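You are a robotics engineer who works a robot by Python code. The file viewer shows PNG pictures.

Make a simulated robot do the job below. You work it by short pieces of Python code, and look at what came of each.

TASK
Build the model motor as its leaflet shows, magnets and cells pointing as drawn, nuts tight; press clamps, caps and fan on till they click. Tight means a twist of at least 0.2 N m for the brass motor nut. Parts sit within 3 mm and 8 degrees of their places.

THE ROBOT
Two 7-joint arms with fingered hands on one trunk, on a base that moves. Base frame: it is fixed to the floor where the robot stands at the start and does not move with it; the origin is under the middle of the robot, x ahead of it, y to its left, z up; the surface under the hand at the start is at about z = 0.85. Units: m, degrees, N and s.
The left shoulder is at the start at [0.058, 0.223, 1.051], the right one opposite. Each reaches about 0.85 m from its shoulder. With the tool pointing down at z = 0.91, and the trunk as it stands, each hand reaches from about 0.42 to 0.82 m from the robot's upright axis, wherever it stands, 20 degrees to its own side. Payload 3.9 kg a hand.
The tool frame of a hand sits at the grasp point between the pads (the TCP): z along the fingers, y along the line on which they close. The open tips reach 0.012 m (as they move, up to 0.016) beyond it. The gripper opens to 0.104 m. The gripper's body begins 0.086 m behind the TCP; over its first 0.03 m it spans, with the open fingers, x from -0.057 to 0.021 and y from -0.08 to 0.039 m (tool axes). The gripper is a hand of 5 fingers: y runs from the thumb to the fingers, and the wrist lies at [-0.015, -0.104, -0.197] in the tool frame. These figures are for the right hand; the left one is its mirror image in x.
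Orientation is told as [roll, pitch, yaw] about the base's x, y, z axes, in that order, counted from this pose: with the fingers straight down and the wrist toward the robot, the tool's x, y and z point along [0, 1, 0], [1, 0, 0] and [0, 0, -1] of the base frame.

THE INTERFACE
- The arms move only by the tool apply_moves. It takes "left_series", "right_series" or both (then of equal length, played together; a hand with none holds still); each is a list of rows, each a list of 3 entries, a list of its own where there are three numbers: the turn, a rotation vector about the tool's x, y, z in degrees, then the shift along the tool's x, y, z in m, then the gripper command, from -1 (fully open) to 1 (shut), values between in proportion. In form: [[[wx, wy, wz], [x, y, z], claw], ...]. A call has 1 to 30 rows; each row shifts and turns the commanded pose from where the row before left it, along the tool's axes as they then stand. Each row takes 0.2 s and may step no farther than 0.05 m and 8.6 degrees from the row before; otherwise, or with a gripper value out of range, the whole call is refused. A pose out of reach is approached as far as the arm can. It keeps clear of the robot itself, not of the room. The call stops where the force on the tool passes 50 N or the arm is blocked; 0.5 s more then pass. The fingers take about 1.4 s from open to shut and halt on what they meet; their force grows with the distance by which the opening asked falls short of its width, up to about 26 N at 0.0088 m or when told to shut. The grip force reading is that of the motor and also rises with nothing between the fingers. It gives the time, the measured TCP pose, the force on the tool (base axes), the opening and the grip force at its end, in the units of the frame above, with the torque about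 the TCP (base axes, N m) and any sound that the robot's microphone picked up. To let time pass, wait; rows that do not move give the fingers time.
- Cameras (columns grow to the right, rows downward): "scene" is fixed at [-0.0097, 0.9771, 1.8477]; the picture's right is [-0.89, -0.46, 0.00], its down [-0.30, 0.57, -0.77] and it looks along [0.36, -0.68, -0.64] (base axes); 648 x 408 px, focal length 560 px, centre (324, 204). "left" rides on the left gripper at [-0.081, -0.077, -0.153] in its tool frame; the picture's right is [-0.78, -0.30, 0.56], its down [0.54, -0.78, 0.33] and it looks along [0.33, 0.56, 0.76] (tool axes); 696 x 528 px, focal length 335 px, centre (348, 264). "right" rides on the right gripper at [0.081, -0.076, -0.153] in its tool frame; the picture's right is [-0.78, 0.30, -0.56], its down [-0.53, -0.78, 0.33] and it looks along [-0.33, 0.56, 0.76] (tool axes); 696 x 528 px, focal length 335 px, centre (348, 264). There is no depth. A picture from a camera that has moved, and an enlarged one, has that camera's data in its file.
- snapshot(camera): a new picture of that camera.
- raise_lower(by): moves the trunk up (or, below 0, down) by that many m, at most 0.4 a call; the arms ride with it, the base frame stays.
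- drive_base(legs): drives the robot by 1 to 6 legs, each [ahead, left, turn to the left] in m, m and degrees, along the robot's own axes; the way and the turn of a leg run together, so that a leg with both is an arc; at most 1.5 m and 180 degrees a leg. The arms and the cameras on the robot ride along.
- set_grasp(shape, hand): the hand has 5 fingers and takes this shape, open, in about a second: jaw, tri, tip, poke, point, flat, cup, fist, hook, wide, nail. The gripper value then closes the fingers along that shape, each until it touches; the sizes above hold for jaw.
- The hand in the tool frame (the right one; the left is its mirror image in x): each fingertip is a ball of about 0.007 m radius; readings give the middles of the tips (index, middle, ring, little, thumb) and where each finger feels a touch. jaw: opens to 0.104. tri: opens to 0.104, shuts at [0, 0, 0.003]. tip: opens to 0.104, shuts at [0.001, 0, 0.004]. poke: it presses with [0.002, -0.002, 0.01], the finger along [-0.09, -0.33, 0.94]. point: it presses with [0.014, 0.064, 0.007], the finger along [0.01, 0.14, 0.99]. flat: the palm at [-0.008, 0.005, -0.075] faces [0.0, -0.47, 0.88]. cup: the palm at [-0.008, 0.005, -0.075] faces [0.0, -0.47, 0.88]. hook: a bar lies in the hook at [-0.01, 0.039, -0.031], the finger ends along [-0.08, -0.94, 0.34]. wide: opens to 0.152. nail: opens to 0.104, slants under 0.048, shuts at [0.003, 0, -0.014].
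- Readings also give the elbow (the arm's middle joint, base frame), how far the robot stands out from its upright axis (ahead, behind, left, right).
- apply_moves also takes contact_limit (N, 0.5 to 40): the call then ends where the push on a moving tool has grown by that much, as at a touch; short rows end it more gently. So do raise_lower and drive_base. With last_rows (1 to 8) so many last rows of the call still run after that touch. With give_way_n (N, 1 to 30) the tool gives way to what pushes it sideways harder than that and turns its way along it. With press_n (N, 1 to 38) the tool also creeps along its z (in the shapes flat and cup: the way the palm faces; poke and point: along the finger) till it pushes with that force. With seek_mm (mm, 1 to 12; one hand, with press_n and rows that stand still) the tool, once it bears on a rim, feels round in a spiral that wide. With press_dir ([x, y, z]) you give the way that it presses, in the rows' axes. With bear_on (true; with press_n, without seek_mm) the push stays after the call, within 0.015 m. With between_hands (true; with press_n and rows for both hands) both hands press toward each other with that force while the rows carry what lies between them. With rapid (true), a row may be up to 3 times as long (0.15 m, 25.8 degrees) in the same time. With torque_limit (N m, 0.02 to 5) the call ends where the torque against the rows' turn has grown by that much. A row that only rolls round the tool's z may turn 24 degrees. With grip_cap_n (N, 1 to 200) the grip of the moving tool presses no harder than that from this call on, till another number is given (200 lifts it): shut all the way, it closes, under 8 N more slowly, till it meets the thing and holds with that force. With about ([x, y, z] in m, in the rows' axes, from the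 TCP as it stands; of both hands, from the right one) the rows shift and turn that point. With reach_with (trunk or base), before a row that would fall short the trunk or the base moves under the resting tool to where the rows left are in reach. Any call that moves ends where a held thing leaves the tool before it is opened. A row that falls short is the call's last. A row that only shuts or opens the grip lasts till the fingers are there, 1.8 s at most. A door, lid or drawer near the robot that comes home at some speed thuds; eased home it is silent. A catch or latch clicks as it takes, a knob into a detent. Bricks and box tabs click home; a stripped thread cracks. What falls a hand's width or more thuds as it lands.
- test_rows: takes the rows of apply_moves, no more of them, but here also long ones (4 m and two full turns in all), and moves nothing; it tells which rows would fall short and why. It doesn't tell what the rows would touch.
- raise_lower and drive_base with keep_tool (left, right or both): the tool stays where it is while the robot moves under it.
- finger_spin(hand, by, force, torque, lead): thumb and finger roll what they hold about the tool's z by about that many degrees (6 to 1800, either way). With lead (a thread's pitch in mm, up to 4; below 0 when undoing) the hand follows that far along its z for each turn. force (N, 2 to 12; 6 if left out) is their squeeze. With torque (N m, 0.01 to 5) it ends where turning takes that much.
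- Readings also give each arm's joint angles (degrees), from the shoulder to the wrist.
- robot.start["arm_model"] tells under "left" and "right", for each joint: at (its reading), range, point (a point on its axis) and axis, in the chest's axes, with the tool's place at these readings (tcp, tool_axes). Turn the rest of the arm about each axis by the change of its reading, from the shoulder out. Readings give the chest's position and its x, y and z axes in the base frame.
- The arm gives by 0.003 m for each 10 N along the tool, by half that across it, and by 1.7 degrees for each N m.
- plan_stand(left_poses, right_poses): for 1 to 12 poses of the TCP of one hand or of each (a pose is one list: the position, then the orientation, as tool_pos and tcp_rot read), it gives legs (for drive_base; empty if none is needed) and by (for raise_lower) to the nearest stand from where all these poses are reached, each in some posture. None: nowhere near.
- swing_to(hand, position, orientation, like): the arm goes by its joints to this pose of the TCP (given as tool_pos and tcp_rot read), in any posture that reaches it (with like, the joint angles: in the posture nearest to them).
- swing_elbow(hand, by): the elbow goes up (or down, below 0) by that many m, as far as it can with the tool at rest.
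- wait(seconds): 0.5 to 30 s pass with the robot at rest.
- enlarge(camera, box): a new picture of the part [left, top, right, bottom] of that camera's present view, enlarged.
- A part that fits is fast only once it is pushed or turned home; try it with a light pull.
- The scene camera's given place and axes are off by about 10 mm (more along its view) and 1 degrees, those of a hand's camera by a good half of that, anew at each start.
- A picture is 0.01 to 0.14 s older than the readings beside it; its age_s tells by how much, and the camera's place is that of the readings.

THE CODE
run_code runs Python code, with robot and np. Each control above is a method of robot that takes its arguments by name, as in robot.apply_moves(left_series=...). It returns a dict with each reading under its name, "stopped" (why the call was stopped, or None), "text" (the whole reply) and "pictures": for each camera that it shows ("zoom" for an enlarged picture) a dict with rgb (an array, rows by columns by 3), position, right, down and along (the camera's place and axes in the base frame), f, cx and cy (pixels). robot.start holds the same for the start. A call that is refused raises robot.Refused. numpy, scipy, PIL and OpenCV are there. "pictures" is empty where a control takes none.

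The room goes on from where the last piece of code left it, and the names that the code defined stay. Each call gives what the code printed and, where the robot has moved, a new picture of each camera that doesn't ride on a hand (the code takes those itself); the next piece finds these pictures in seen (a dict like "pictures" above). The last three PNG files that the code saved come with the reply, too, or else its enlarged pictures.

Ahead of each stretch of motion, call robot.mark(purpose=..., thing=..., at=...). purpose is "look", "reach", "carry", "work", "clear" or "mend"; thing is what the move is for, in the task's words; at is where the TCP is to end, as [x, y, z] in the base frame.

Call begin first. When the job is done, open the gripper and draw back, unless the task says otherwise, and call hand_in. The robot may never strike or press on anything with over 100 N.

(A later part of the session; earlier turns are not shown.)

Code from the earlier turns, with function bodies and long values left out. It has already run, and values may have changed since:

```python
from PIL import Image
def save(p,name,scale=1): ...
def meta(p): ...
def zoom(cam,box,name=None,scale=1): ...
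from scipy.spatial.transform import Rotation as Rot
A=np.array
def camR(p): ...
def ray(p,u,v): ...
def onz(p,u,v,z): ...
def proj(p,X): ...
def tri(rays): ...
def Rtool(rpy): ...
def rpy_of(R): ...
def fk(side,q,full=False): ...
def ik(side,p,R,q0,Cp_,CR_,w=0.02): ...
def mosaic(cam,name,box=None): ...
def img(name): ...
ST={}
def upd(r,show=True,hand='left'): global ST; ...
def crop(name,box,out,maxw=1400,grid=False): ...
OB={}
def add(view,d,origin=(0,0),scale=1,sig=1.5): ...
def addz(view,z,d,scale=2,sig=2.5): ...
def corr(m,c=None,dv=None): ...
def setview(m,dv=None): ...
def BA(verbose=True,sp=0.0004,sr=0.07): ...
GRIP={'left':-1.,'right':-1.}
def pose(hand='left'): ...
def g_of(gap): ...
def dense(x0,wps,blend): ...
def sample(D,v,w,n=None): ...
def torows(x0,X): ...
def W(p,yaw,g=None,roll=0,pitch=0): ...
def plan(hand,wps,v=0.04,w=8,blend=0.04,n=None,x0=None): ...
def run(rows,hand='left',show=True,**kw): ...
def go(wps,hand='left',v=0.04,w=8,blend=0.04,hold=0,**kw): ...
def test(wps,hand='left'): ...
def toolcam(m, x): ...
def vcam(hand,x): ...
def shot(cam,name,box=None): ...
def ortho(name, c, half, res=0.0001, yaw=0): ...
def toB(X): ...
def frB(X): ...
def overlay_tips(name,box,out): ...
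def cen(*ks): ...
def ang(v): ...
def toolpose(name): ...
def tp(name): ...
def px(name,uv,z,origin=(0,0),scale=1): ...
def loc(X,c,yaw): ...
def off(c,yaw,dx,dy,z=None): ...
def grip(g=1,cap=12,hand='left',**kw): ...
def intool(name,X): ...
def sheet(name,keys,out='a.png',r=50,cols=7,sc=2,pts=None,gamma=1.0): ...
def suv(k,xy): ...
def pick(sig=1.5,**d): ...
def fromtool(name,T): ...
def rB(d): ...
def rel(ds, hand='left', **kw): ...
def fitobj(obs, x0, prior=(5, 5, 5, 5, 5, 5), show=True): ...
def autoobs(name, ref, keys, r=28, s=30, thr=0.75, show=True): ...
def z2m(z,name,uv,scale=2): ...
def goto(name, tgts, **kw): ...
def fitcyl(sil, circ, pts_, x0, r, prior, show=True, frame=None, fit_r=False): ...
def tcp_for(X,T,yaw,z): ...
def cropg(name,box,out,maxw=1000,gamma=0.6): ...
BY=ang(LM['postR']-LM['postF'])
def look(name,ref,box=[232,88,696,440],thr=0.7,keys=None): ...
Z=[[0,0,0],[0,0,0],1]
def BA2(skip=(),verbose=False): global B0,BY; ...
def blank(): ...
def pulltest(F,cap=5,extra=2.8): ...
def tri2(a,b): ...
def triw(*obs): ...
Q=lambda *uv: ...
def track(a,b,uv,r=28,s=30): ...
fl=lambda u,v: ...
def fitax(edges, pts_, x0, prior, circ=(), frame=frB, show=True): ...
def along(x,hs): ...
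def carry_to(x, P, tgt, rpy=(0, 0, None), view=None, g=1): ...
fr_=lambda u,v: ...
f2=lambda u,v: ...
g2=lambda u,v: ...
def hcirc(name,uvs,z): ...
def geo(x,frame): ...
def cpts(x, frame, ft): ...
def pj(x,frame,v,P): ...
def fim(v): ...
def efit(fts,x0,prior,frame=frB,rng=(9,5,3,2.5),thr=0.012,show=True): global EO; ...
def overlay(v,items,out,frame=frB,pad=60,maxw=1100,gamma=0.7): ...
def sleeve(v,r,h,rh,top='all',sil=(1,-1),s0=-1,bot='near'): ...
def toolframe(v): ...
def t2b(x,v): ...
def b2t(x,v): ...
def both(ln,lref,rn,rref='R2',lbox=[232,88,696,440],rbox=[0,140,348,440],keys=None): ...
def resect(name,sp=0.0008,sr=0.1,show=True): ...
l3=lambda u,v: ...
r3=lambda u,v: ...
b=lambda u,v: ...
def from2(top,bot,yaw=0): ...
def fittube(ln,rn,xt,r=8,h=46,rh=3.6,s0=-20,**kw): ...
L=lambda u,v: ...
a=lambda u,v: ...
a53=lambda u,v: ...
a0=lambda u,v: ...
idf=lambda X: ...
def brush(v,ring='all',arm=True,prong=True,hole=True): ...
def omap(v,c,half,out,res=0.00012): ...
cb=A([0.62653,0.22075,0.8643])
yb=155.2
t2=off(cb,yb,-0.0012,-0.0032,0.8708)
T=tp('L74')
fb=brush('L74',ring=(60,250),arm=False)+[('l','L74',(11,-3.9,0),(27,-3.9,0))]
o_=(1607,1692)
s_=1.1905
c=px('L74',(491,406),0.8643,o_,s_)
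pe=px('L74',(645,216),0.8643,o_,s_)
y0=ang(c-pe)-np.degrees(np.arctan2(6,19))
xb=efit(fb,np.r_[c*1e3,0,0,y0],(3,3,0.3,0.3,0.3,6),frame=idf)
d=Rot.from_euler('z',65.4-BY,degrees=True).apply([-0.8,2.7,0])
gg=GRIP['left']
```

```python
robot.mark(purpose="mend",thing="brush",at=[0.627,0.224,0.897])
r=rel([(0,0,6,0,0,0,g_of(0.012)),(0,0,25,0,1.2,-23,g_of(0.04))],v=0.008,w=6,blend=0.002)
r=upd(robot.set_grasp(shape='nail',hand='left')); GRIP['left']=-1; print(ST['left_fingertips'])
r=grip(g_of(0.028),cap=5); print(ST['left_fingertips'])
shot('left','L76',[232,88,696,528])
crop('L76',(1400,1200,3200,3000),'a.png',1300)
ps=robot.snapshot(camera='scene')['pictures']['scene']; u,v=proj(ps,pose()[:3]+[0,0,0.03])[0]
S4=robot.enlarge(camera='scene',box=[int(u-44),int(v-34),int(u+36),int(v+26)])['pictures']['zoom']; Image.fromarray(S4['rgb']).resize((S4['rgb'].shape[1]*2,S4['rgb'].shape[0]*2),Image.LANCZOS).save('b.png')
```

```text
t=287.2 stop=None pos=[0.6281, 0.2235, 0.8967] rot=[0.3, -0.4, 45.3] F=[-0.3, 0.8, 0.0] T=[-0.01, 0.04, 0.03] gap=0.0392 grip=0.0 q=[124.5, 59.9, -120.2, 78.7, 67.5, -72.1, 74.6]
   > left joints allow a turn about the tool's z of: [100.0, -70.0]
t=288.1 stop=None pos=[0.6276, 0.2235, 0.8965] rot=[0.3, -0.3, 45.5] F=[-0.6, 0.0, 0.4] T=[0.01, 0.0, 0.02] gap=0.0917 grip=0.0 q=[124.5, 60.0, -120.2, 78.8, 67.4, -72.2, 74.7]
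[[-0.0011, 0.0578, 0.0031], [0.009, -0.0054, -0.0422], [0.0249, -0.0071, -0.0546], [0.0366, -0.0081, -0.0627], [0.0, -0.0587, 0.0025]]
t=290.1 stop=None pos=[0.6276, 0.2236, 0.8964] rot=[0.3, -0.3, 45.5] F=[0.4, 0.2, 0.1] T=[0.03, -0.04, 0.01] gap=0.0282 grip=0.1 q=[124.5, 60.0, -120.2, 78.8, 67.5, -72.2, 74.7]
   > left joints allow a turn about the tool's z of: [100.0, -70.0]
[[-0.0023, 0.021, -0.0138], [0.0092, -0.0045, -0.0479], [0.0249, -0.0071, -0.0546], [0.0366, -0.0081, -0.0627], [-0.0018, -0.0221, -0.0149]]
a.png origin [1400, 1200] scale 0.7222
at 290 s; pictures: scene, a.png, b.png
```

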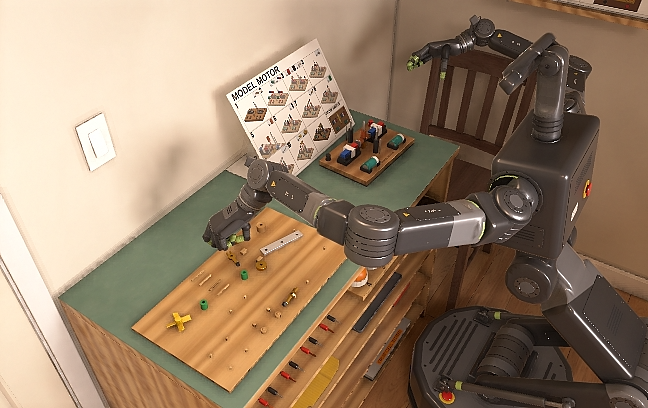

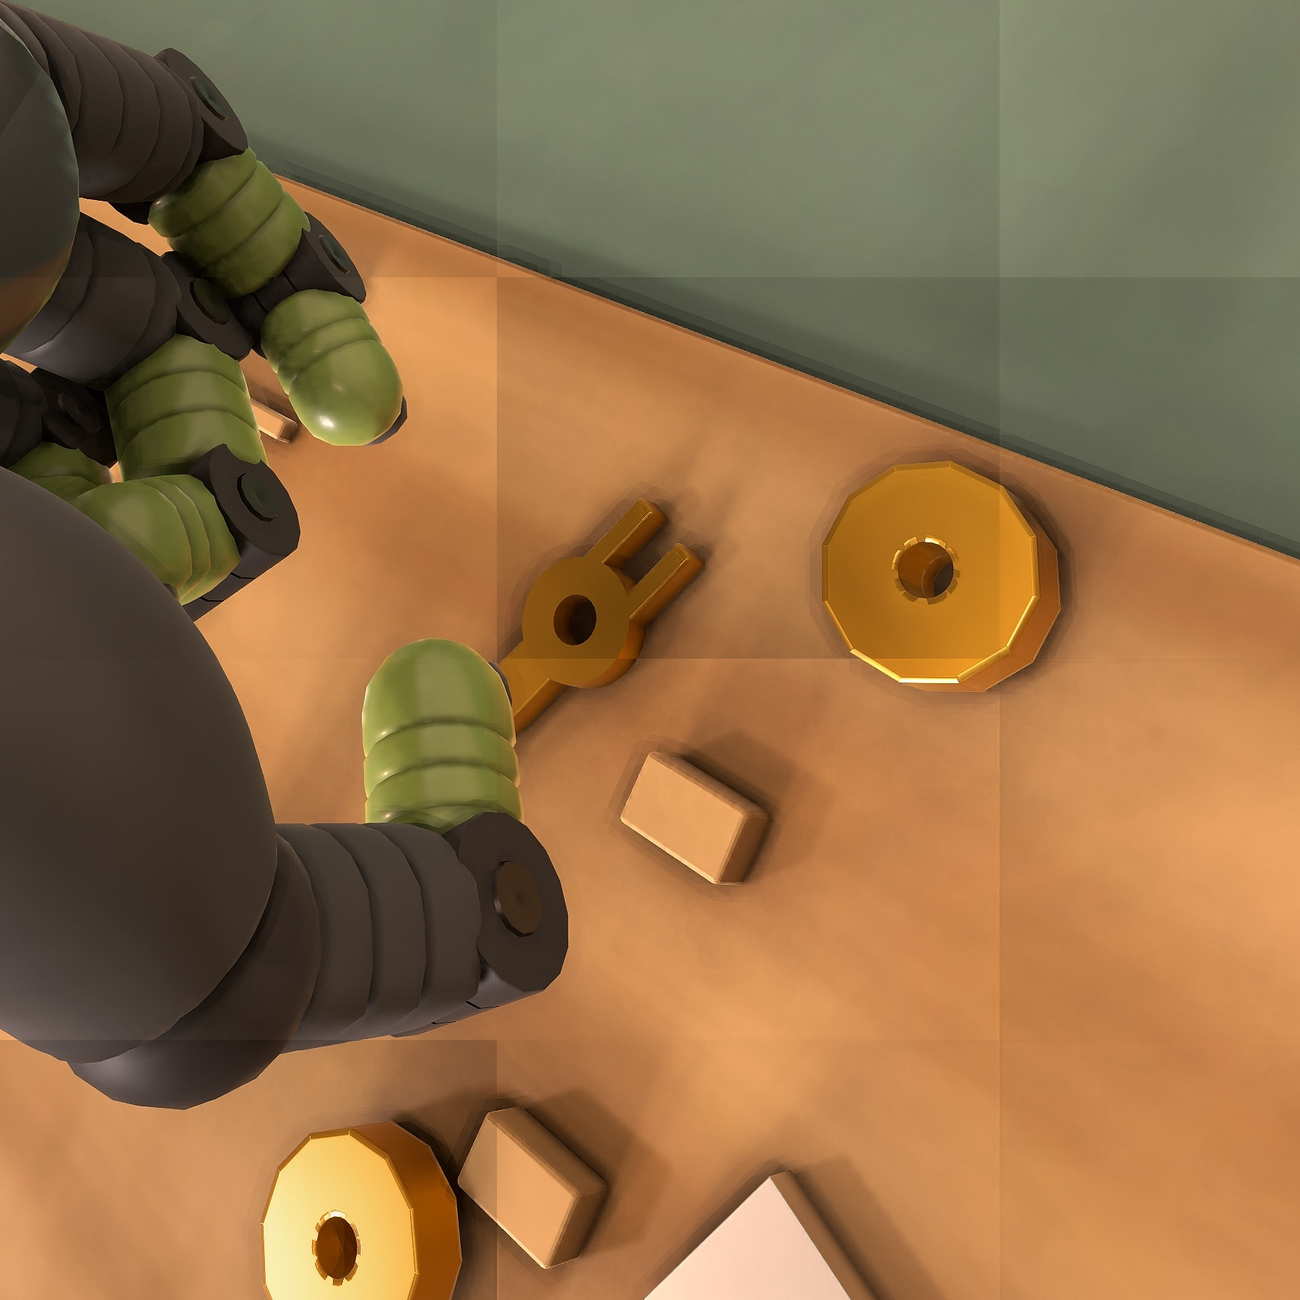

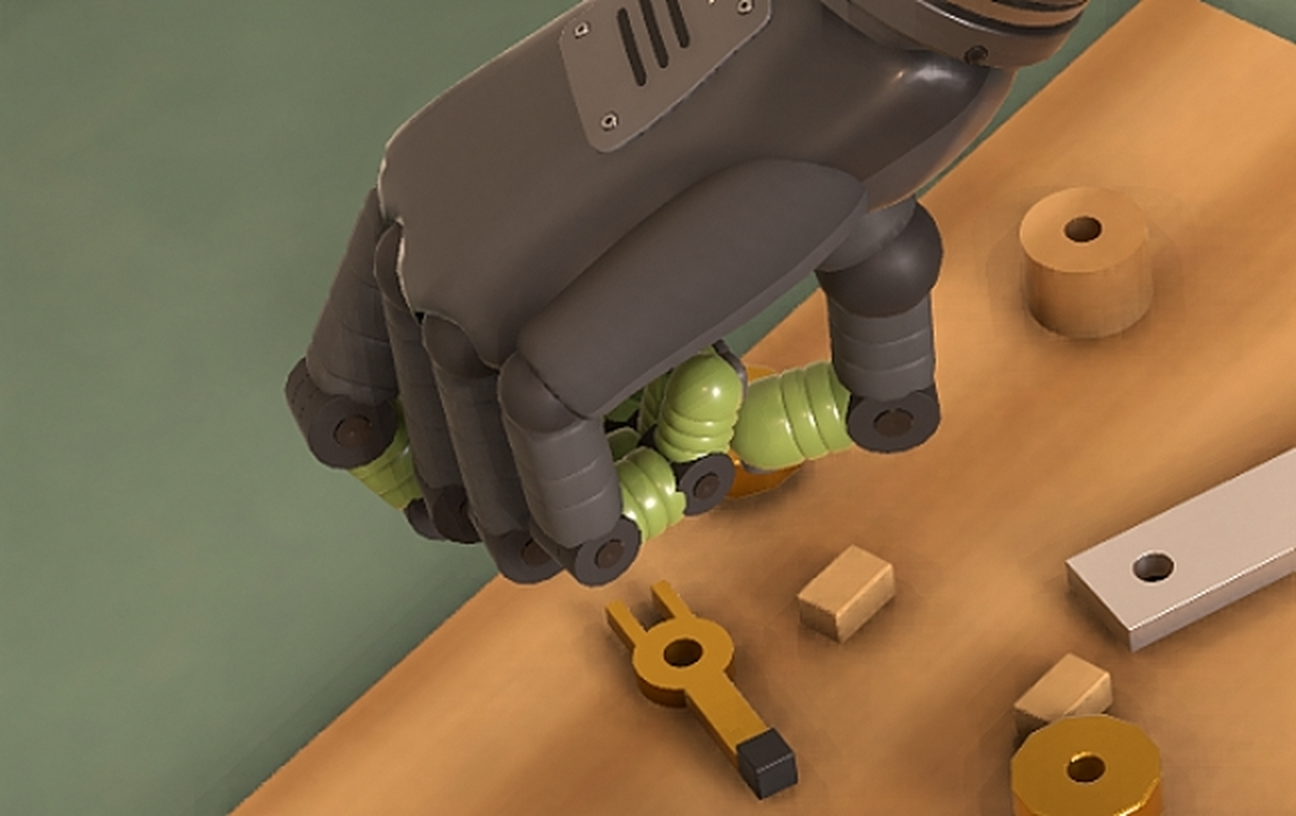

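```python
add('L76',{'nut1':(926,570),'nut2':(335,1248)},(1400,1200),0.7222,sig=2); resect('L76'); print(np.round(tp('L76'),4))
fb=brush('L76',ring=(-100,180),arm=False)
xb=efit(fb,np.r_[px('L76',(575,620),0.8643,(1400,1200),0.7222)*1e3,0,0,160],(3,3,0.3,0.3,0.3,6),frame=idf); overlay('L76',[(xb,fb)],'a.png',frame=idf,pad=60,maxw=500)
P_=lambda p,yaw:[float(p[0]),float(p[1]),float(p[2]),0,0,yaw]
c1=xb[:3]*1e-3
for yp in (-60,-70,-80,-90):
    print('pick',yp); test([W([c1[0],c1[1],0.885],-10,None),W([c1[0],c1[1],0.855],yp,None)])
for yp in (-75,-85,-95):
    a_=[P_([c1[0],c1[1],0.855],yp),P_([c1[0],c1[1],0.89],yp)]
    b_=[P_(frB([0.046,0,0.965]),yp+10),P_(frB([0.046,0,0.912]),yp+10)]
    print(yp,robot.plan_stand(left_poses=a_)['text'][:300],'|',robot.plan_stand(left_poses=a_+b_)['text'][:300])
```

```text
L76 dv [-0.72  0.53  0.6 ] [0.03 0.02 0.08] {'nut1': 1.2, 'nut2': 1.0}
[ 0.6275  0.2235  0.8953  0.333  -0.2163 45.5259]
efit [626.18 222.21 864.21   0.07   0.03 161.91] sd [0.05 0.19 0.29 0.28 0.29 0.42] [(40, 0.4), (25, 0.5), (2, 0.6), (3, 0.9), (5, 1.1), (5, 1.1)]
a.png origin [2066, 1823] scale 1.2987
pick -60
every row is in reach
left fingertips at the last pose, as now bent (base frame): [[0.636, 0.203, 0.868], [0.633, 0.23, 0.902], [0.646, 0.24, 0.909], [0.655, 0.247, 0.916], [0.615, 0.24, 0.869]]
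pick -70
left hand would fall short: row 2 (row 2: the arm is stretched; short by 0.002 m and 4.0 degrees; the last pose is in reach with the trunk moved by -0.05 m; with reach_with the robot looks for a place from which the rows are in reach)
left fingertips at the last pose, as now bent (base frame): [[0.633, 0.201, 0.868], [0.635, 0.229, 0.902], [0.649, 0.237, 0.909], [0.659, 0.242, 0.916], [0.618, 0.242, 0.869]]
pick -80
left hand would fall short: row 2 (row 2: joint 4 at its end (1 is at the shoulder); short by 0.006 m and 14.0 degrees; the last pose is in reach with the trunk moved by -0.1 m; with reach_with the robot looks for a place from which the rows are in reach)
left fingertips at the last pose, as now bent (base frame): [[0.629, 0.201, 0.868], [0.636, 0.227, 0.902], [0.651, 0.233, 0.909], [0.662, 0.236, 0.916], [0.622, 0.243, 0.869]]
pick -90
left hand would fall short: row 2 (row 2: the arm is stretched; short by 0.009 m and 24.0 degrees; no clear posture reaches the last pose from here; it does with the base 0.071 m ahead and 0.071 to the left; it does with the tool turned by [21.0, -21.0, 0.0] degrees about the base axes; with reach_with the robot looks for a place from which the rows are in reach)
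left fingertips at the last pose, as now bent (base frame): [[0.625, 0.201, 0.868], [0.636, 0.226, 0.902], [0.652, 0.229, 0.909], [0.663, 0.23, 0.916], [0.626, 0.244, 0.869]]
-75 legs: [[0.0, 0.225, 0.0], [0.0, 0.0, -15.0]]
by: 0.0 | legs: [[0.0, 0.15, 0.0], [0.0, 0.0, -30.0]]
by: 0.0
-85 legs: [[0.0, 0.225, 0.0], [0.0, 0.0, -15.0]]
by: -0.1 | legs: [[0.0, 0.15, 0.0], [0.0, 0.0, -30.0]]
by: 0.0
-95 legs: [[0.0, 0.225, 0.0], [0.0, 0.0, -30.0]]
by: 0.0 | legs: [[0.0, 0.225, 0.0], [0.0, 0.0, -60.0]]
by: 0.0
at 290 s; pictures: scene, a.png
```

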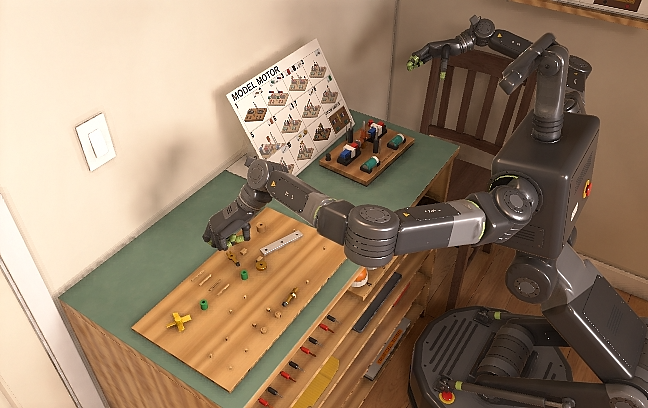

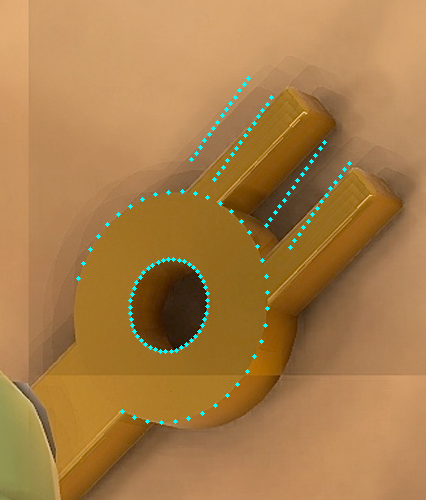

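```python
xb=efit(fb,np.r_[xb[:5],155],(3,3,0.3,0.3,0.3,6),frame=idf)
L=lambda u,v:A([1400,1200])+A([u,v])/0.7222
for n,uv in (('rail1a',(123,316)),('rail1b',(203,452)),('rail2a',(292,100)),('rail2b',(395,215))): print(n,np.round(px('L72',L(*uv),0.863)*1e3,1),np.round(px('L72',L(*uv),0.866)*1e3,1))
omap('L53',(0.60,0.27,0.863),0.07,'a.png',res=0.00014)
omap('L72',(0.625,0.25,0.863),0.07,'b.png',res=0.00014)
```

```text
efit [626.17 222.28 864.1    0.18   0.05 151.63] sd [0.05 0.18 0.28 0.28 0.29 0.29] [(39, 0.4), (28, 0.5), (12, 0.5), (8, 1.0), (12, 0.7), (13, 0.3)]
rail1a [612.8 335.  863. ] [613.9 331.2 866. ]
rail1b [607.1 295.7 863. ] [608.3 292.6 866. ]
rail2a [665.8 329.4 863. ] [666.1 325.8 866. ]
rail2b [661.  289.8 863. ] [661.3 286.9 866. ]
at 290 s; pictures: a.png, b.png
```

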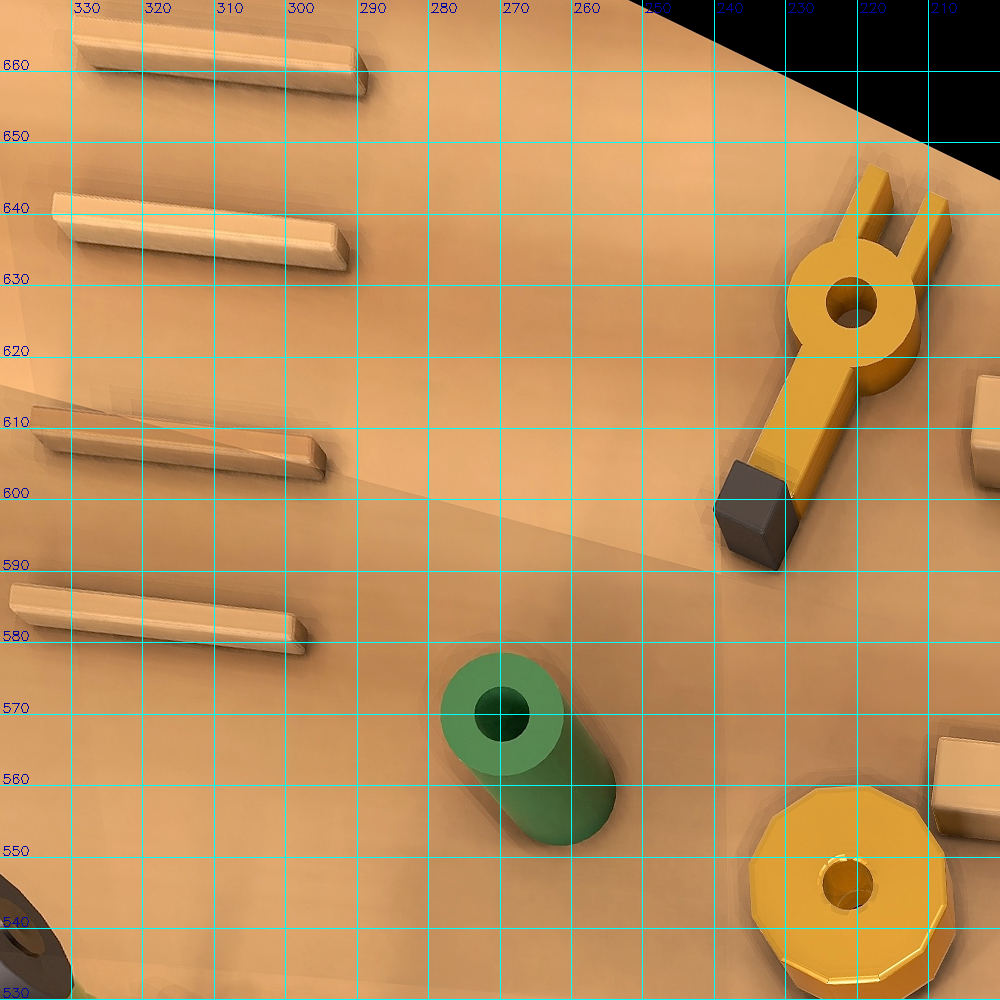

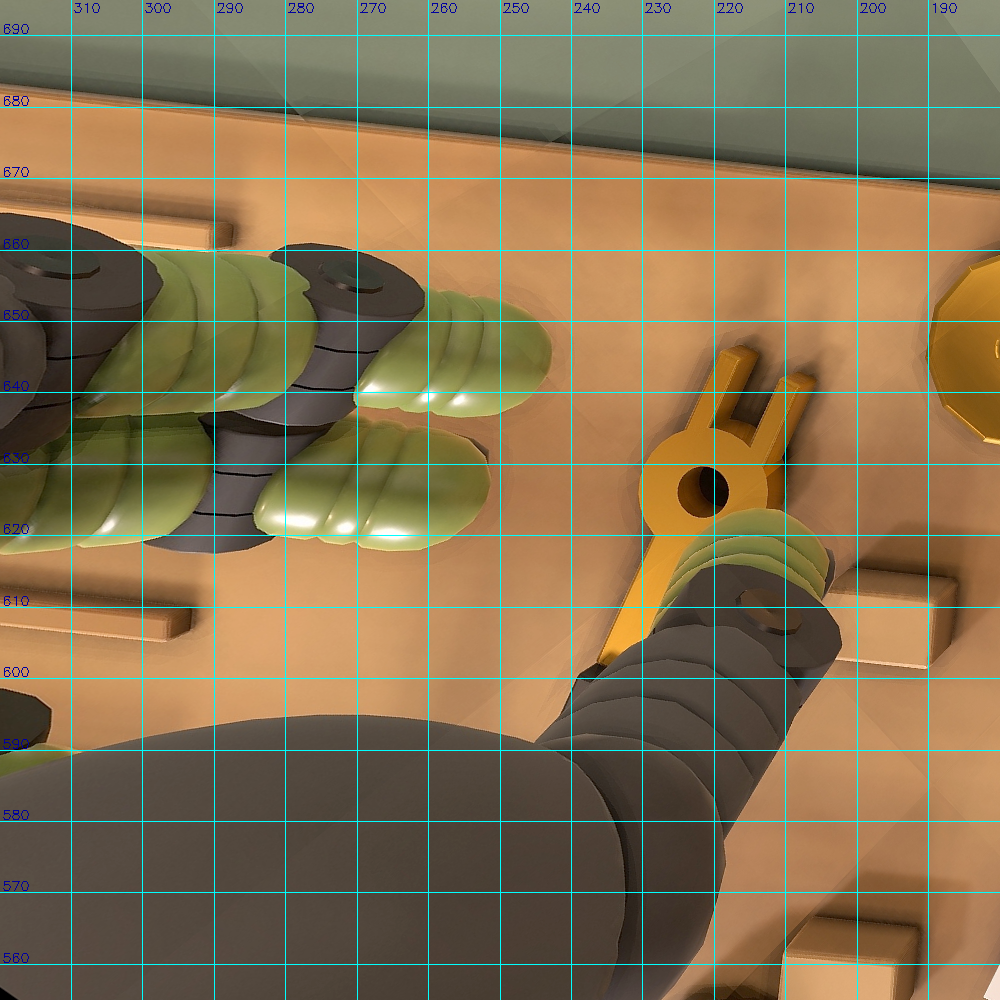

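```python
gi=g_of(0.052); Ti=A([-0.0011,0.033,0.0033])
def at_tip(X,rpy,T=Ti): return list(A(X)-Rtool(rpy)@T)+list(rpy)
rp=[0,5,-52]
w0=at_tip([0.628,0.2015,0.886],rp)+[gi]
zz=0.8592+0.007+0.0012
w1=at_tip([0.628,0.2015,zz],rp)+[gi]; w2=at_tip([0.6365,0.215,zz],rp)+[gi]; w3=at_tip([0.641,0.228,zz],rp)+[gi]
test([w0,w1,w2,w3,W([0.6275,0.236,0.875],-62,None),W([0.6275,0.236,0.855],-62,None)])
robot.mark(purpose="reach",thing="brush",at=[float(a) for a in w1[:3]])
r=go([w0],v=0.02,w=8,hold=1); LE=pose()[:3]-w0[:3]; print(LE,ST['left_fingertips'])
shot('left','L77',[232,88,696,440])
crop('L77',(1400,1000,3200,2640),'a.png',1300)
```

```text
every row is in reach
left fingertips at the last pose, as now bent (base frame): [[0.637, 0.216, 0.868], [0.635, 0.243, 0.902], [0.648, 0.253, 0.909], [0.657, 0.259, 0.916], [0.617, 0.254, 0.869]]
t=293.4 stop=None pos=[0.6098, 0.227, 0.8912] rot=[0.0, 4.7, -52.2] F=[-0.2, 0.1, -0.2] T=[0.02, -0.03, 0.03] gap=0.0522 grip=0.0 q=[110.6, 59.5, -101.9, 45.4, 124.0, -76.4, -62.8]
   > left joints allow a turn about the tool's z of: [10.0, -180.0]
[ 0.001  -0.0009 -0.001 ] [[0.0006, 0.0332, -0.0117], [0.0087, -0.0038, -0.0469], [0.0249, -0.0071, -0.0546], [0.0366, -0.0081, -0.0627], [-0.0003, -0.0341, -0.0124]]
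a.png origin [1400, 1000] scale 0.7222
at 293 s; pictures: scene, a.png
```

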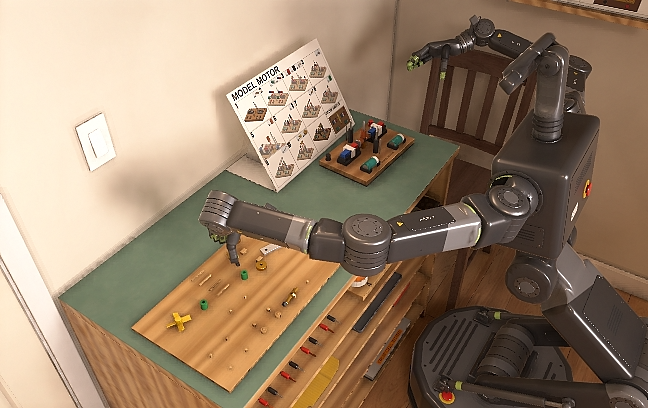

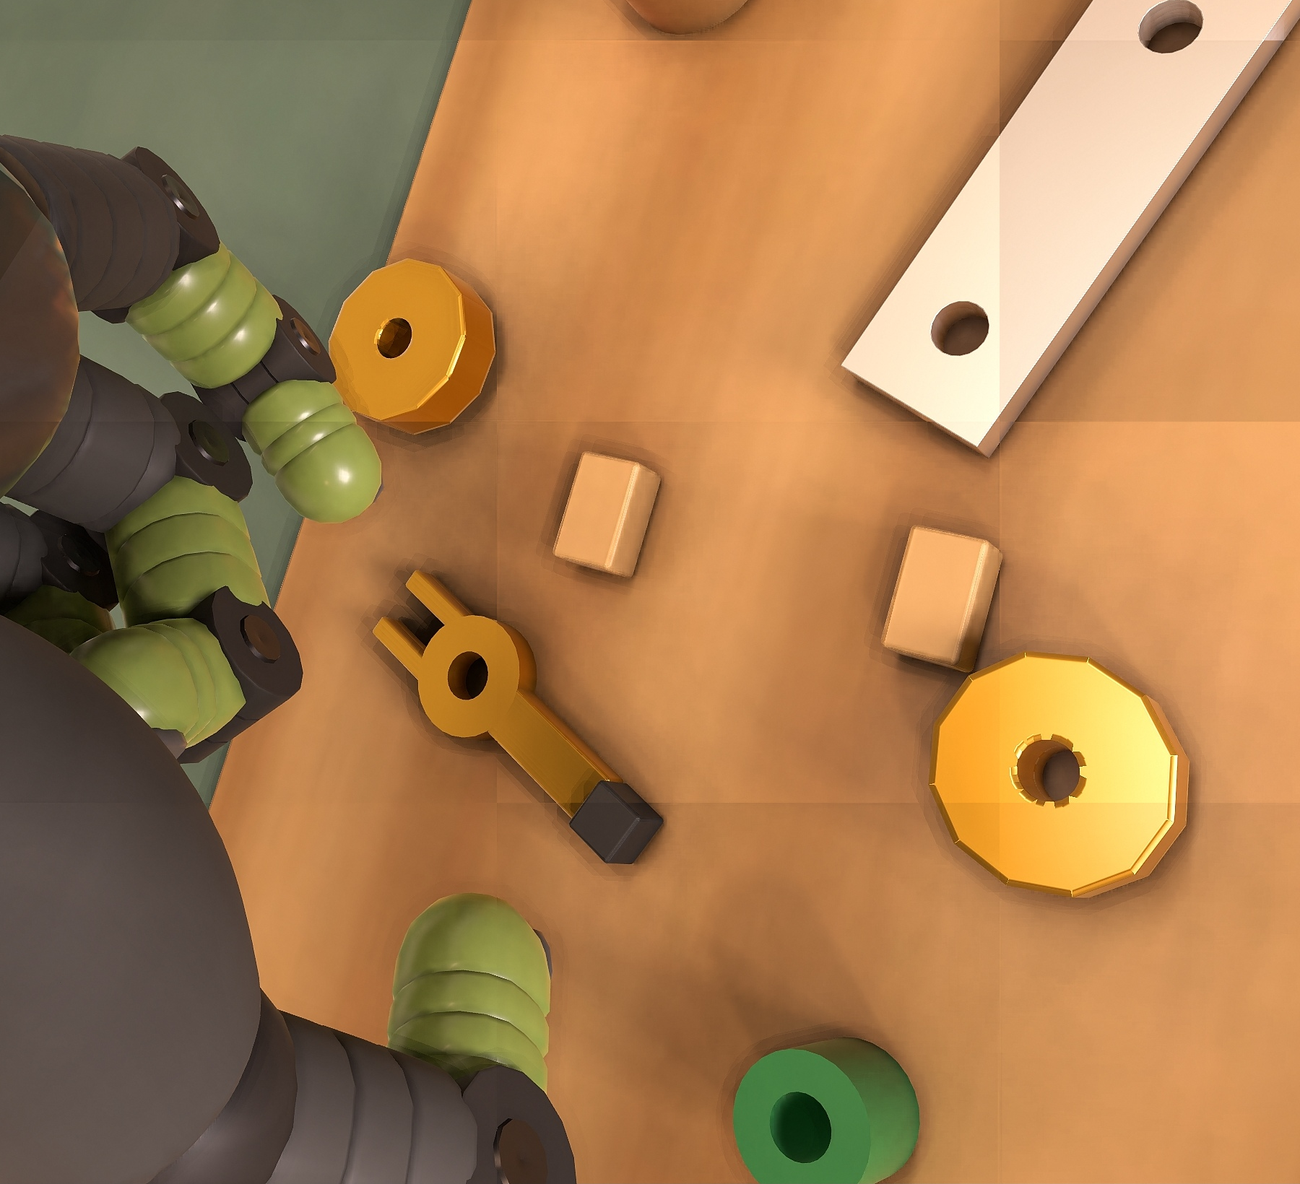

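```python
add('L77',{'nut1':(395,338),'nut2':(1049,771),'pL':(960,328),'pM':(1170,26),'green1':(800,1127)},(1400,1000),0.7222,sig=2); resect('L77'); print(np.round(tp('L77'),4))
Ti=A([0.0003,0.0332,-0.0117]); rp=[0,3,-56]; zz=0.8592+0.007+0.0018
e=0.4*LE
w1=at_tip(A([0.6255,0.204,zz])+e,rp,Ti)+[gi]; wa=list(w1); wa[2]+=0.014
r=goto('L77',[wa,w1],v=0.006,w=3,blend=0.003,contact_limit=3)
shot('left','L78',[232,88,696,440]); autoobs('L78','L77',['nut1','nut2','pL','green1'],r=50,s=45,thr=0.6); resect('L78'); T=tp('L78'); print(np.round(T,4),np.round(fromtool('L78',Ti)*1e3,1))
crop('L78',(1500,1200,2700,2400),'a.png',1000)
```

```text
L77 dv [ 0.13 -0.38  0.82] [-0.01 -0.02 -0.06] {'nut1': 0.9, 'nut2': 3.3, 'pL': 0.9, 'pM': 2.1, 'green1': 1.0}
[  0.6109   0.2277   0.8908  -0.0461   4.6884 -52.2158]
t=295.5 stop=None pos=[0.6057, 0.2327, 0.8578] rot=[-0.4, 3.4, -55.8] F=[0.2, 1.1, -0.7] T=[0.0, -0.02, -0.02] gap=0.0522 grip=0.1 q=[105.1, 59.9, -99.4, 43.5, 126.8, -76.0, -69.8]
   > left joints allow a turn about the tool's z of: [10.0, -190.0]
ncc {'nut1': 0.44, 'nut2': 0.7, 'pL': 0.94, 'green1': 0.91}
L78 dv [ 0.62 -0.07  0.5 ] [ 0.01 -0.01  0.  ] {'nut2': 3.7, 'pL': 2.0, 'green1': 1.7}
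[  0.6062   0.2321   0.8584  -0.3555   3.3575 -55.7628] [625.5 204.3 868.2]
a.png origin [1500, 1200] scale 0.8333
at 296 s; pictures: scene, a.png
```

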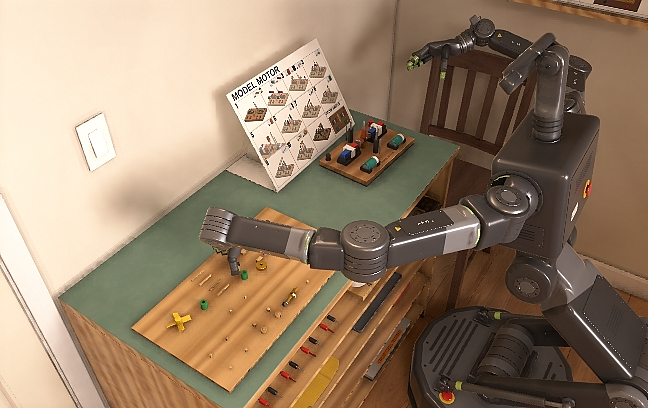

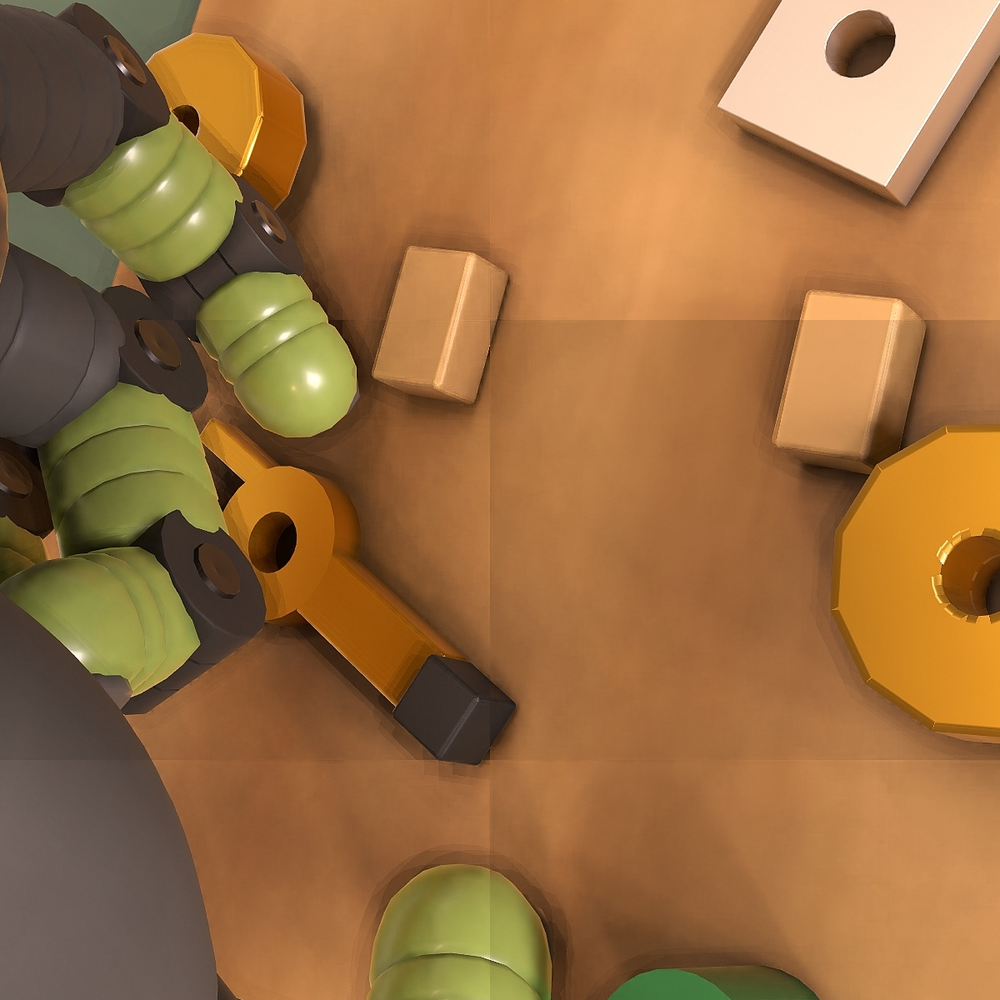

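```python
zz=0.8675
robot.mark(purpose="work",thing="brush",at=[0.621,0.254,0.858])
ws=[at_tip([x_,y_,zz],rp,Ti)+[gi] for x_,y_ in ((0.631,0.208),(0.6365,0.215),(0.6405,0.226))]
r=goto('L78',ws,v=0.004,w=3,blend=0.003,contact_limit=4)
shot('left','L79',[232,88,696,440]); autoobs('L79','L77',['nut1','nut2','pL','green1'],r=50,s=45,thr=0.6); resect('L79'); T=tp('L79'); print(np.round(T,4),np.round(fromtool('L79',Ti)*1e3,1))
crop('L79',(1500,1000,2700,2200),'a.png',1000)
```

```text
t=297.6 stop=None pos=[0.6215, 0.2527, 0.858] rot=[0.0, 2.7, -56.4] F=[0.0, -0.7, 0.1] T=[-0.02, 0.01, 0.0] gap=0.0522 grip=0.1 q=[102.4, 51.7, -97.0, 24.1, 128.7, -82.6, -79.6]
   > left joints allow a turn about the tool's z of: [0.0, -180.0]
ncc {'nut1': 0.96, 'nut2': 0.59, 'pL': 0.88, 'green1': 0.89}
L79 dv [ 0.24 -0.61  0.46] [-0.04 -0.05  0.03] {'nut1': 1.4, 'pL': 0.5, 'green1': 0.8}
[  0.6222   0.2529   0.8575  -0.1236   2.7995 -56.4167] [641.1 225.  867.6]
a.png origin [1500, 1000] scale 0.8333
at 298 s; pictures: scene, a.png
```

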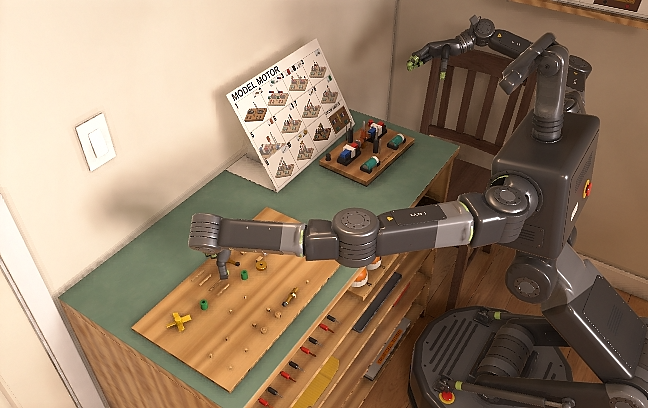

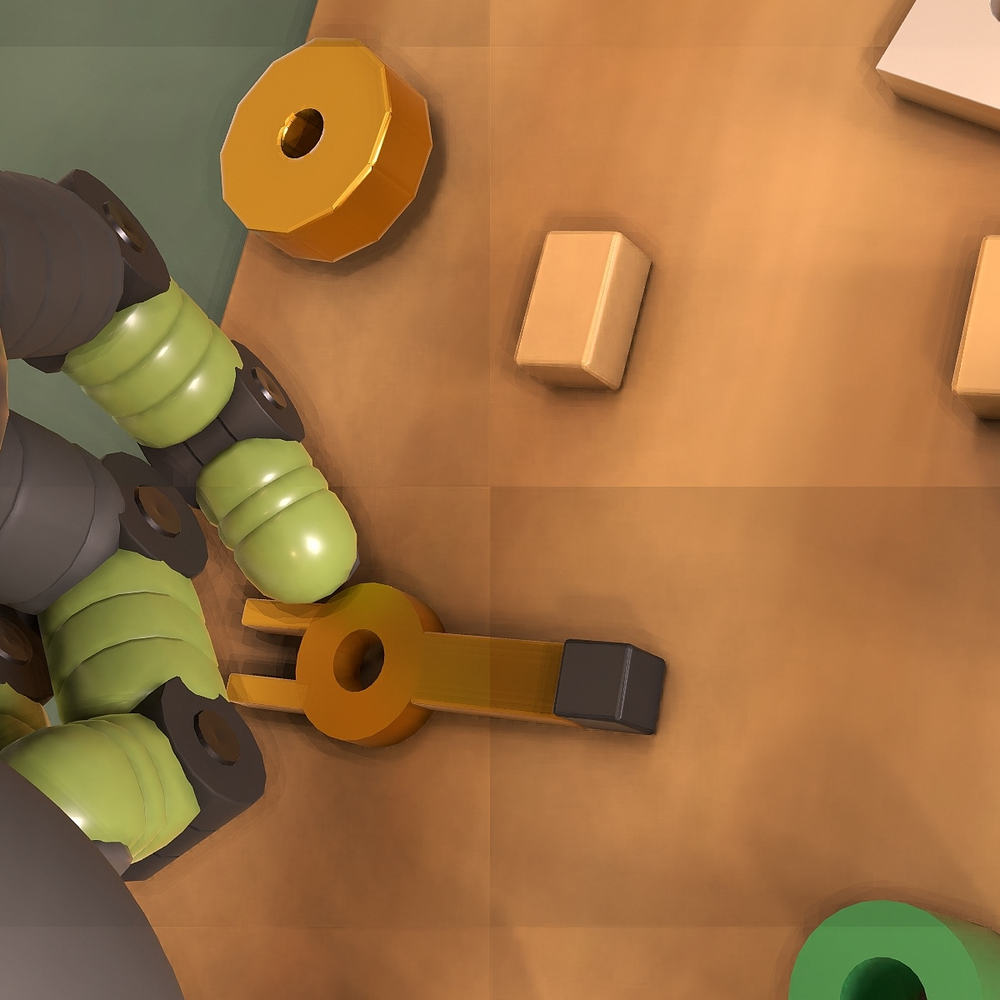

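```python
o_=(1500,1000); s_=0.8333
c=px('L79',(358,661),0.8642,o_,s_); pe=px('L79',(558,679),0.8642,o_,s_); print(c,ang(pe-c))
fb=brush('L79',ring='all',prong=False)+[('l','L79',(-10,s*y,0),(-18,s*y,0)) for s,y in ((1,5.9),(-1,3.1),(-1,5.9),(1,3.1))]
xb=efit(fb,np.r_[c*1e3,0,0,ang(pe-c)],(3,3,0.3,0.3,0.3,6),frame=idf); overlay('L79',[(xb,fb)],'a.png',frame=idf,pad=60,maxw=700)
cb=xb[:3]*1e-3
for yp in (-56,-60,-64,-68):
    t=tcp_for(cb,[-0.0035,-0.0005,0],yp,0.853); print(yp,np.round(t,4)); test([W(t+[0,0,0.01],yp,None),W(t,yp,None)])
```

```text
[0.6306 0.2367 0.8642] 179.0557784797037
efit [630.55 236.58 864.15  -0.01  -0.07 178.38] sd [0.22 0.05 0.27 0.28 0.27 0.17] [(43, 0.2), (35, 0.2), (13, 0.8), (7, 1.0), (10, 0.9), (13, 0.5), (1, 2.8), (1, 2.6)]
a.png origin [1715, 1638] scale 1.3283
-56 [0.6337 0.2381 0.853 ]
every row is in reach
left fingertips at the last pose, as now bent (base frame): [[0.651, 0.211, 0.863], [0.638, 0.247, 0.899], [0.65, 0.258, 0.907], [0.659, 0.265, 0.914], [0.614, 0.267, 0.864]]
-60 [0.6338 0.2379 0.853 ]
every row is in reach
left fingertips at the last pose, as now bent (base frame): [[0.649, 0.209, 0.863], [0.639, 0.246, 0.899], [0.651, 0.257, 0.907], [0.66, 0.263, 0.914], [0.616, 0.268, 0.864]]
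-64 [0.6339 0.2377 0.853 ]
left hand would fall short: row 1 (row 1: joint 4 at its end (1 is at the shoulder); short by 0.009 m and 4.0 degrees; the last pose is in reach with the trunk moved by -0.05 m; with reach_with the robot looks for a place from which the rows are in reach)
left fingertips at the last pose, as now bent (base frame): [[0.647, 0.208, 0.863], [0.64, 0.245, 0.899], [0.653, 0.255, 0.907], [0.662, 0.261, 0.914], [0.618, 0.269, 0.864]]
-68 [0.634  0.2374 0.853 ]
left hand would fall short: row 1, 2 (row 1: the arm is stretched; short by 0.012 m and 7.0 degrees; the last pose is in reach with the trunk moved by -0.05 m; with reach_with the robot looks for a place from which the rows are in reach)
left fingertips at the last pose, as now bent (base frame): [[0.645, 0.207, 0.863], [0.64, 0.245, 0.899], [0.654, 0.253, 0.907], [0.664, 0.258, 0.914], [0.621, 0.269, 0.864]]
at 298 s; pictures: scene, a.png
```

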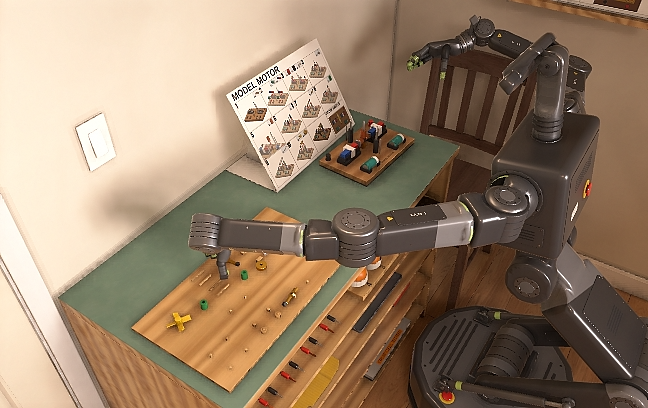

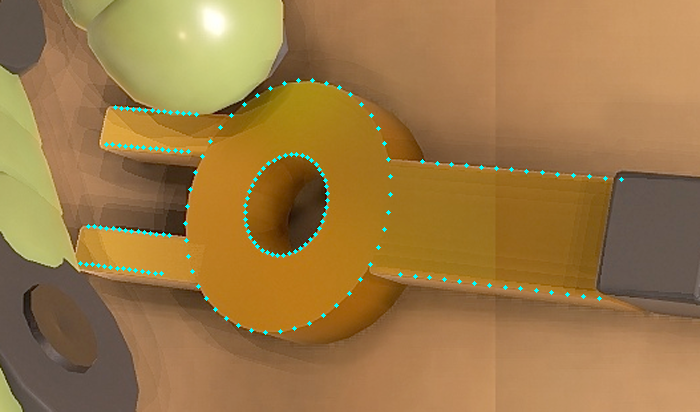

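```python
t=tcp_for(cb,[-0.003,-0.0005,0],-57,0.869); p=pose()
robot.mark(purpose="reach",thing="brush",at=[0.6338,0.2375,0.853])
r=go([W(p[:3]+[0.002,-0.004,0.008],-56,gi,pitch=2),W(t,-56,g_of(0.030))],v=0.008,w=3,blend=0.003)
r=robot.raise_lower(by=-0.1,keep_tool='both'); upd(r); print(r['text'][:1800])
for yp in (-70,-75,-80,-85):
    t=tcp_for(cb,[-0.003,-0.0005,0],yp,0.853); print(yp,np.round(t,4)); test([W(t+[0,0,0.012],yp,None),W(t,yp,None)])
```

```text
t=298.9 stop=None pos=[0.6325, 0.2372, 0.8685] rot=[0.1, 0.1, -55.8] F=[-0.2, 0.0, 0.5] T=[-0.01, 0.01, 0.0] gap=0.0333 grip=1.2 q=[102.8, 50.9, -95.4, 24.4, 129.4, -81.9, -78.1]
   > left joints allow a turn about the tool's z of: [0.0, -170.0]
t=301.2 stop=None pos=[0.6314, 0.2381, 0.8699] rot=[0.1, 0.1, -55.8] F=[0.3, -0.1, 0.2] T=[-0.02, 0.03, 0.02] gap=0.0301 grip=0.0 q=[133.0, 61.3, -100.7, 42.6, 124.4, -89.0, -64.7]
clock: 301.2
left_tool_pos: [0.6314, 0.2381, 0.8699]
left_tcp_rot: [0.1, 0.1, -55.8]
left_ft_force: [0.3, -0.1, 0.2]
left_wrist_torque: [-0.02, 0.03, 0.02]
left_finger_gap: 0.0301
left_gripper_force: 0.0
left_shape: nail
left_fingertips: [[-0.0026, 0.0222, -0.0145], [0.0087, -0.0038, -0.0469], [0.0249, -0.0071, -0.0546], [0.0366, -0.0081, -0.0627], [-0.0014, -0.023, -0.0148]]
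left_joint angles: [133.0, 61.3, -100.7, 42.6, 124.4, -89.0, -64.7]
left_elbow: [0.3025, 0.2505, 0.9953]
right_tool_pos: [0.4495, -0.6484, 1.0011]
right_tcp_rot: [55.0, -5.1, -4.8]
right_ft_force: [0.4, -0.2, -0.3]
right_wrist_torque: [-0.01, -0.03, -0.01]
right_finger_gap: 0.1035
right_gripper_force: 0.0
right_shape: jaw
right_fingertips: [[0.006, 0.0577, 0.0035], [-0.0108, 0.0592, 0.0045], [-0.0275, 0.0588, -0.0004], [-0.0431, 0.0572, -0.0185], [0.0001, -0.0583, 0.0024]]
right_joint angles: [89.3, 83.1, -35.3, 89.9, -51.6, 70.5, -153.9]
right_elbow: [0.0693, -0.7767, 0.9271]
trunk travel left (down, up): [-0.076, 0.315]
robot x, y, heading: [-0.0269, -0.2176, -6.6]
stands out: [0.661, 0.452, 0.677, 0.613]
chest position: [0.047, -0.2261, 0.9433]
chest axes: [[0.9312, -0.1116, -0.347], [0.1189, 0.9929, 0.0], [0.3445, -0.0412, 0.9379]]
-70 [0.6335 0.2371 0.853 ]
every row is in reach
left fingertips at the last pose, as now bent (base frame): [[0.64, 0.215, 0.866], [0.642, 0.243, 0.899], [0.656, 0.251, 0.907], [0.666, 0.256, 0.914], [0.625, 0.257, 0.867]]
-75 [0.6336 0.2369 0.853 ]
every row is in reach
left fingertips at the last pose, as now bent (base frame): [[0.638, 0.214, 0.866], [0.642, 0.242, 0.899], [0.657, 0.249, 0.907], [0.667, 0.253, 0.914], [0.627, 0.258, 0.867]]
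-80 [0.6336 0.2366 0.853 ]
left hand would fall short: row 1, 2 (row 1: joint 4 at its end (1 is at the shoulder); short by 0.002 m and 7.0 degrees; no clear posture reaches the last pose from here; it does with the base 0.1 m ahead and 0.0 to the left; it does with the tool turned by [25.0, -17.0, 0.0] degrees about the base axes; with reach_with the robot looks for a place from which the rows are in reach)
left fingertips at the last pose, as now bent (base frame): [[0.636, 0.214, 0.866], [0.643, 0.241, 0.899], [0.658, 0.247, 0.907], [0.669, 0.25, 0.914], [0.629, 0.258, 0.867]]
-85 [0.6336 0.2363 0.853 ]
left hand would fall short: row 1, 2 (row 1: joint 4 at its end (1 is at the shoulder); short by 0.003 m and 11.0 degrees; no clear posture reaches the last pose from here; it does with the base 0.1 m ahead and 0.0 to the left; it does with the tool turned by [23.0, -19.0, 0.0] degrees about the base axes; with reach_with the robot looks for a place from which the rows are in reach)
left fingertips at the last pose, as now bent (base frame): [[0.634, 0.213, 0.866], [0.643, 0.24, 0.899], [0.659, 0.244, 0.907], [0.67, 0.246, 0.914], [0.631, 0.258, 0.867]]
at 301 s; pictures: scene
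```

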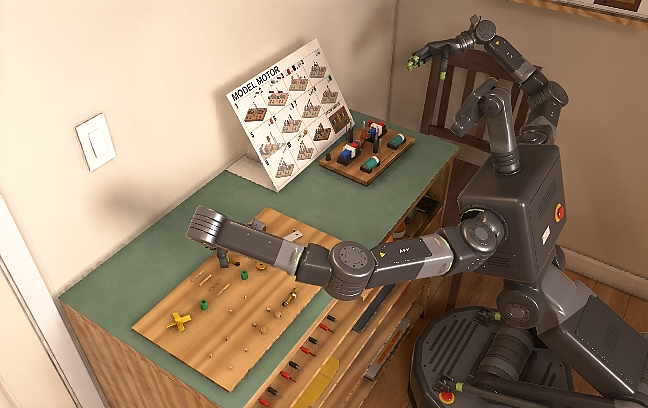

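```python
t=tcp_for(cb,[-0.003,-0.0005,0],-71,0.8575); d=pose()[:3]-A([0.6325,0.2372,0.8685])
r=go([W(t+[-0.0005,0,0.008],-70,g_of(0.029)),W(t+[-0.0005,0,0],-71,g_of(0.028))],v=0.005,w=5,blend=0.002,contact_limit=3)
shot('left','L80',[232,88,696,440]); autoobs('L80','L77',['nut1','nut2','pL','green1'],r=50,s=45,thr=0.6); resect('L80'); T=tp('L80'); print(np.round(T,4))
print(np.round(intool('L80',cb)*1e3,1),ST['left_fingertips'])
crop('L80',(1600,1450,2600,2450),'a.png',1100)
```

```text
t=303.3 stop=None pos=[0.6339, 0.2369, 0.8574] rot=[0.2, -0.1, -70.9] F=[0.8, 0.0, -0.3] T=[-0.03, 0.0, 0.0] gap=0.0284 grip=0.0 q=[127.7, 52.1, -97.8, 24.2, 126.8, -101.2, -84.8]
   > left joints allow a turn about the tool's z of: [0.0, -210.0]
ncc {'nut1': 0.94, 'nut2': 0.57, 'pL': 0.86, 'green1': 0.6}
L80 dv [ 0.84 -0.48  0.34] [-0.01 -0.03 -0.03] {'nut1': 0.1, 'pL': 0.4, 'green1': 0.6}
[  0.6345   0.2355   0.8569   0.0858  -0.0844 -70.8058]
[-3.4 -2.4 -7.3] [[-0.0017, 0.0211, -0.0143], [0.0087, -0.0038, -0.0469], [0.0249, -0.0071, -0.0546], [0.0366, -0.0081, -0.0627], [-0.0014, -0.0213, -0.0152]]
a.png origin [1600, 1450] scale 1.1
at 303 s; pictures: scene, a.png
```

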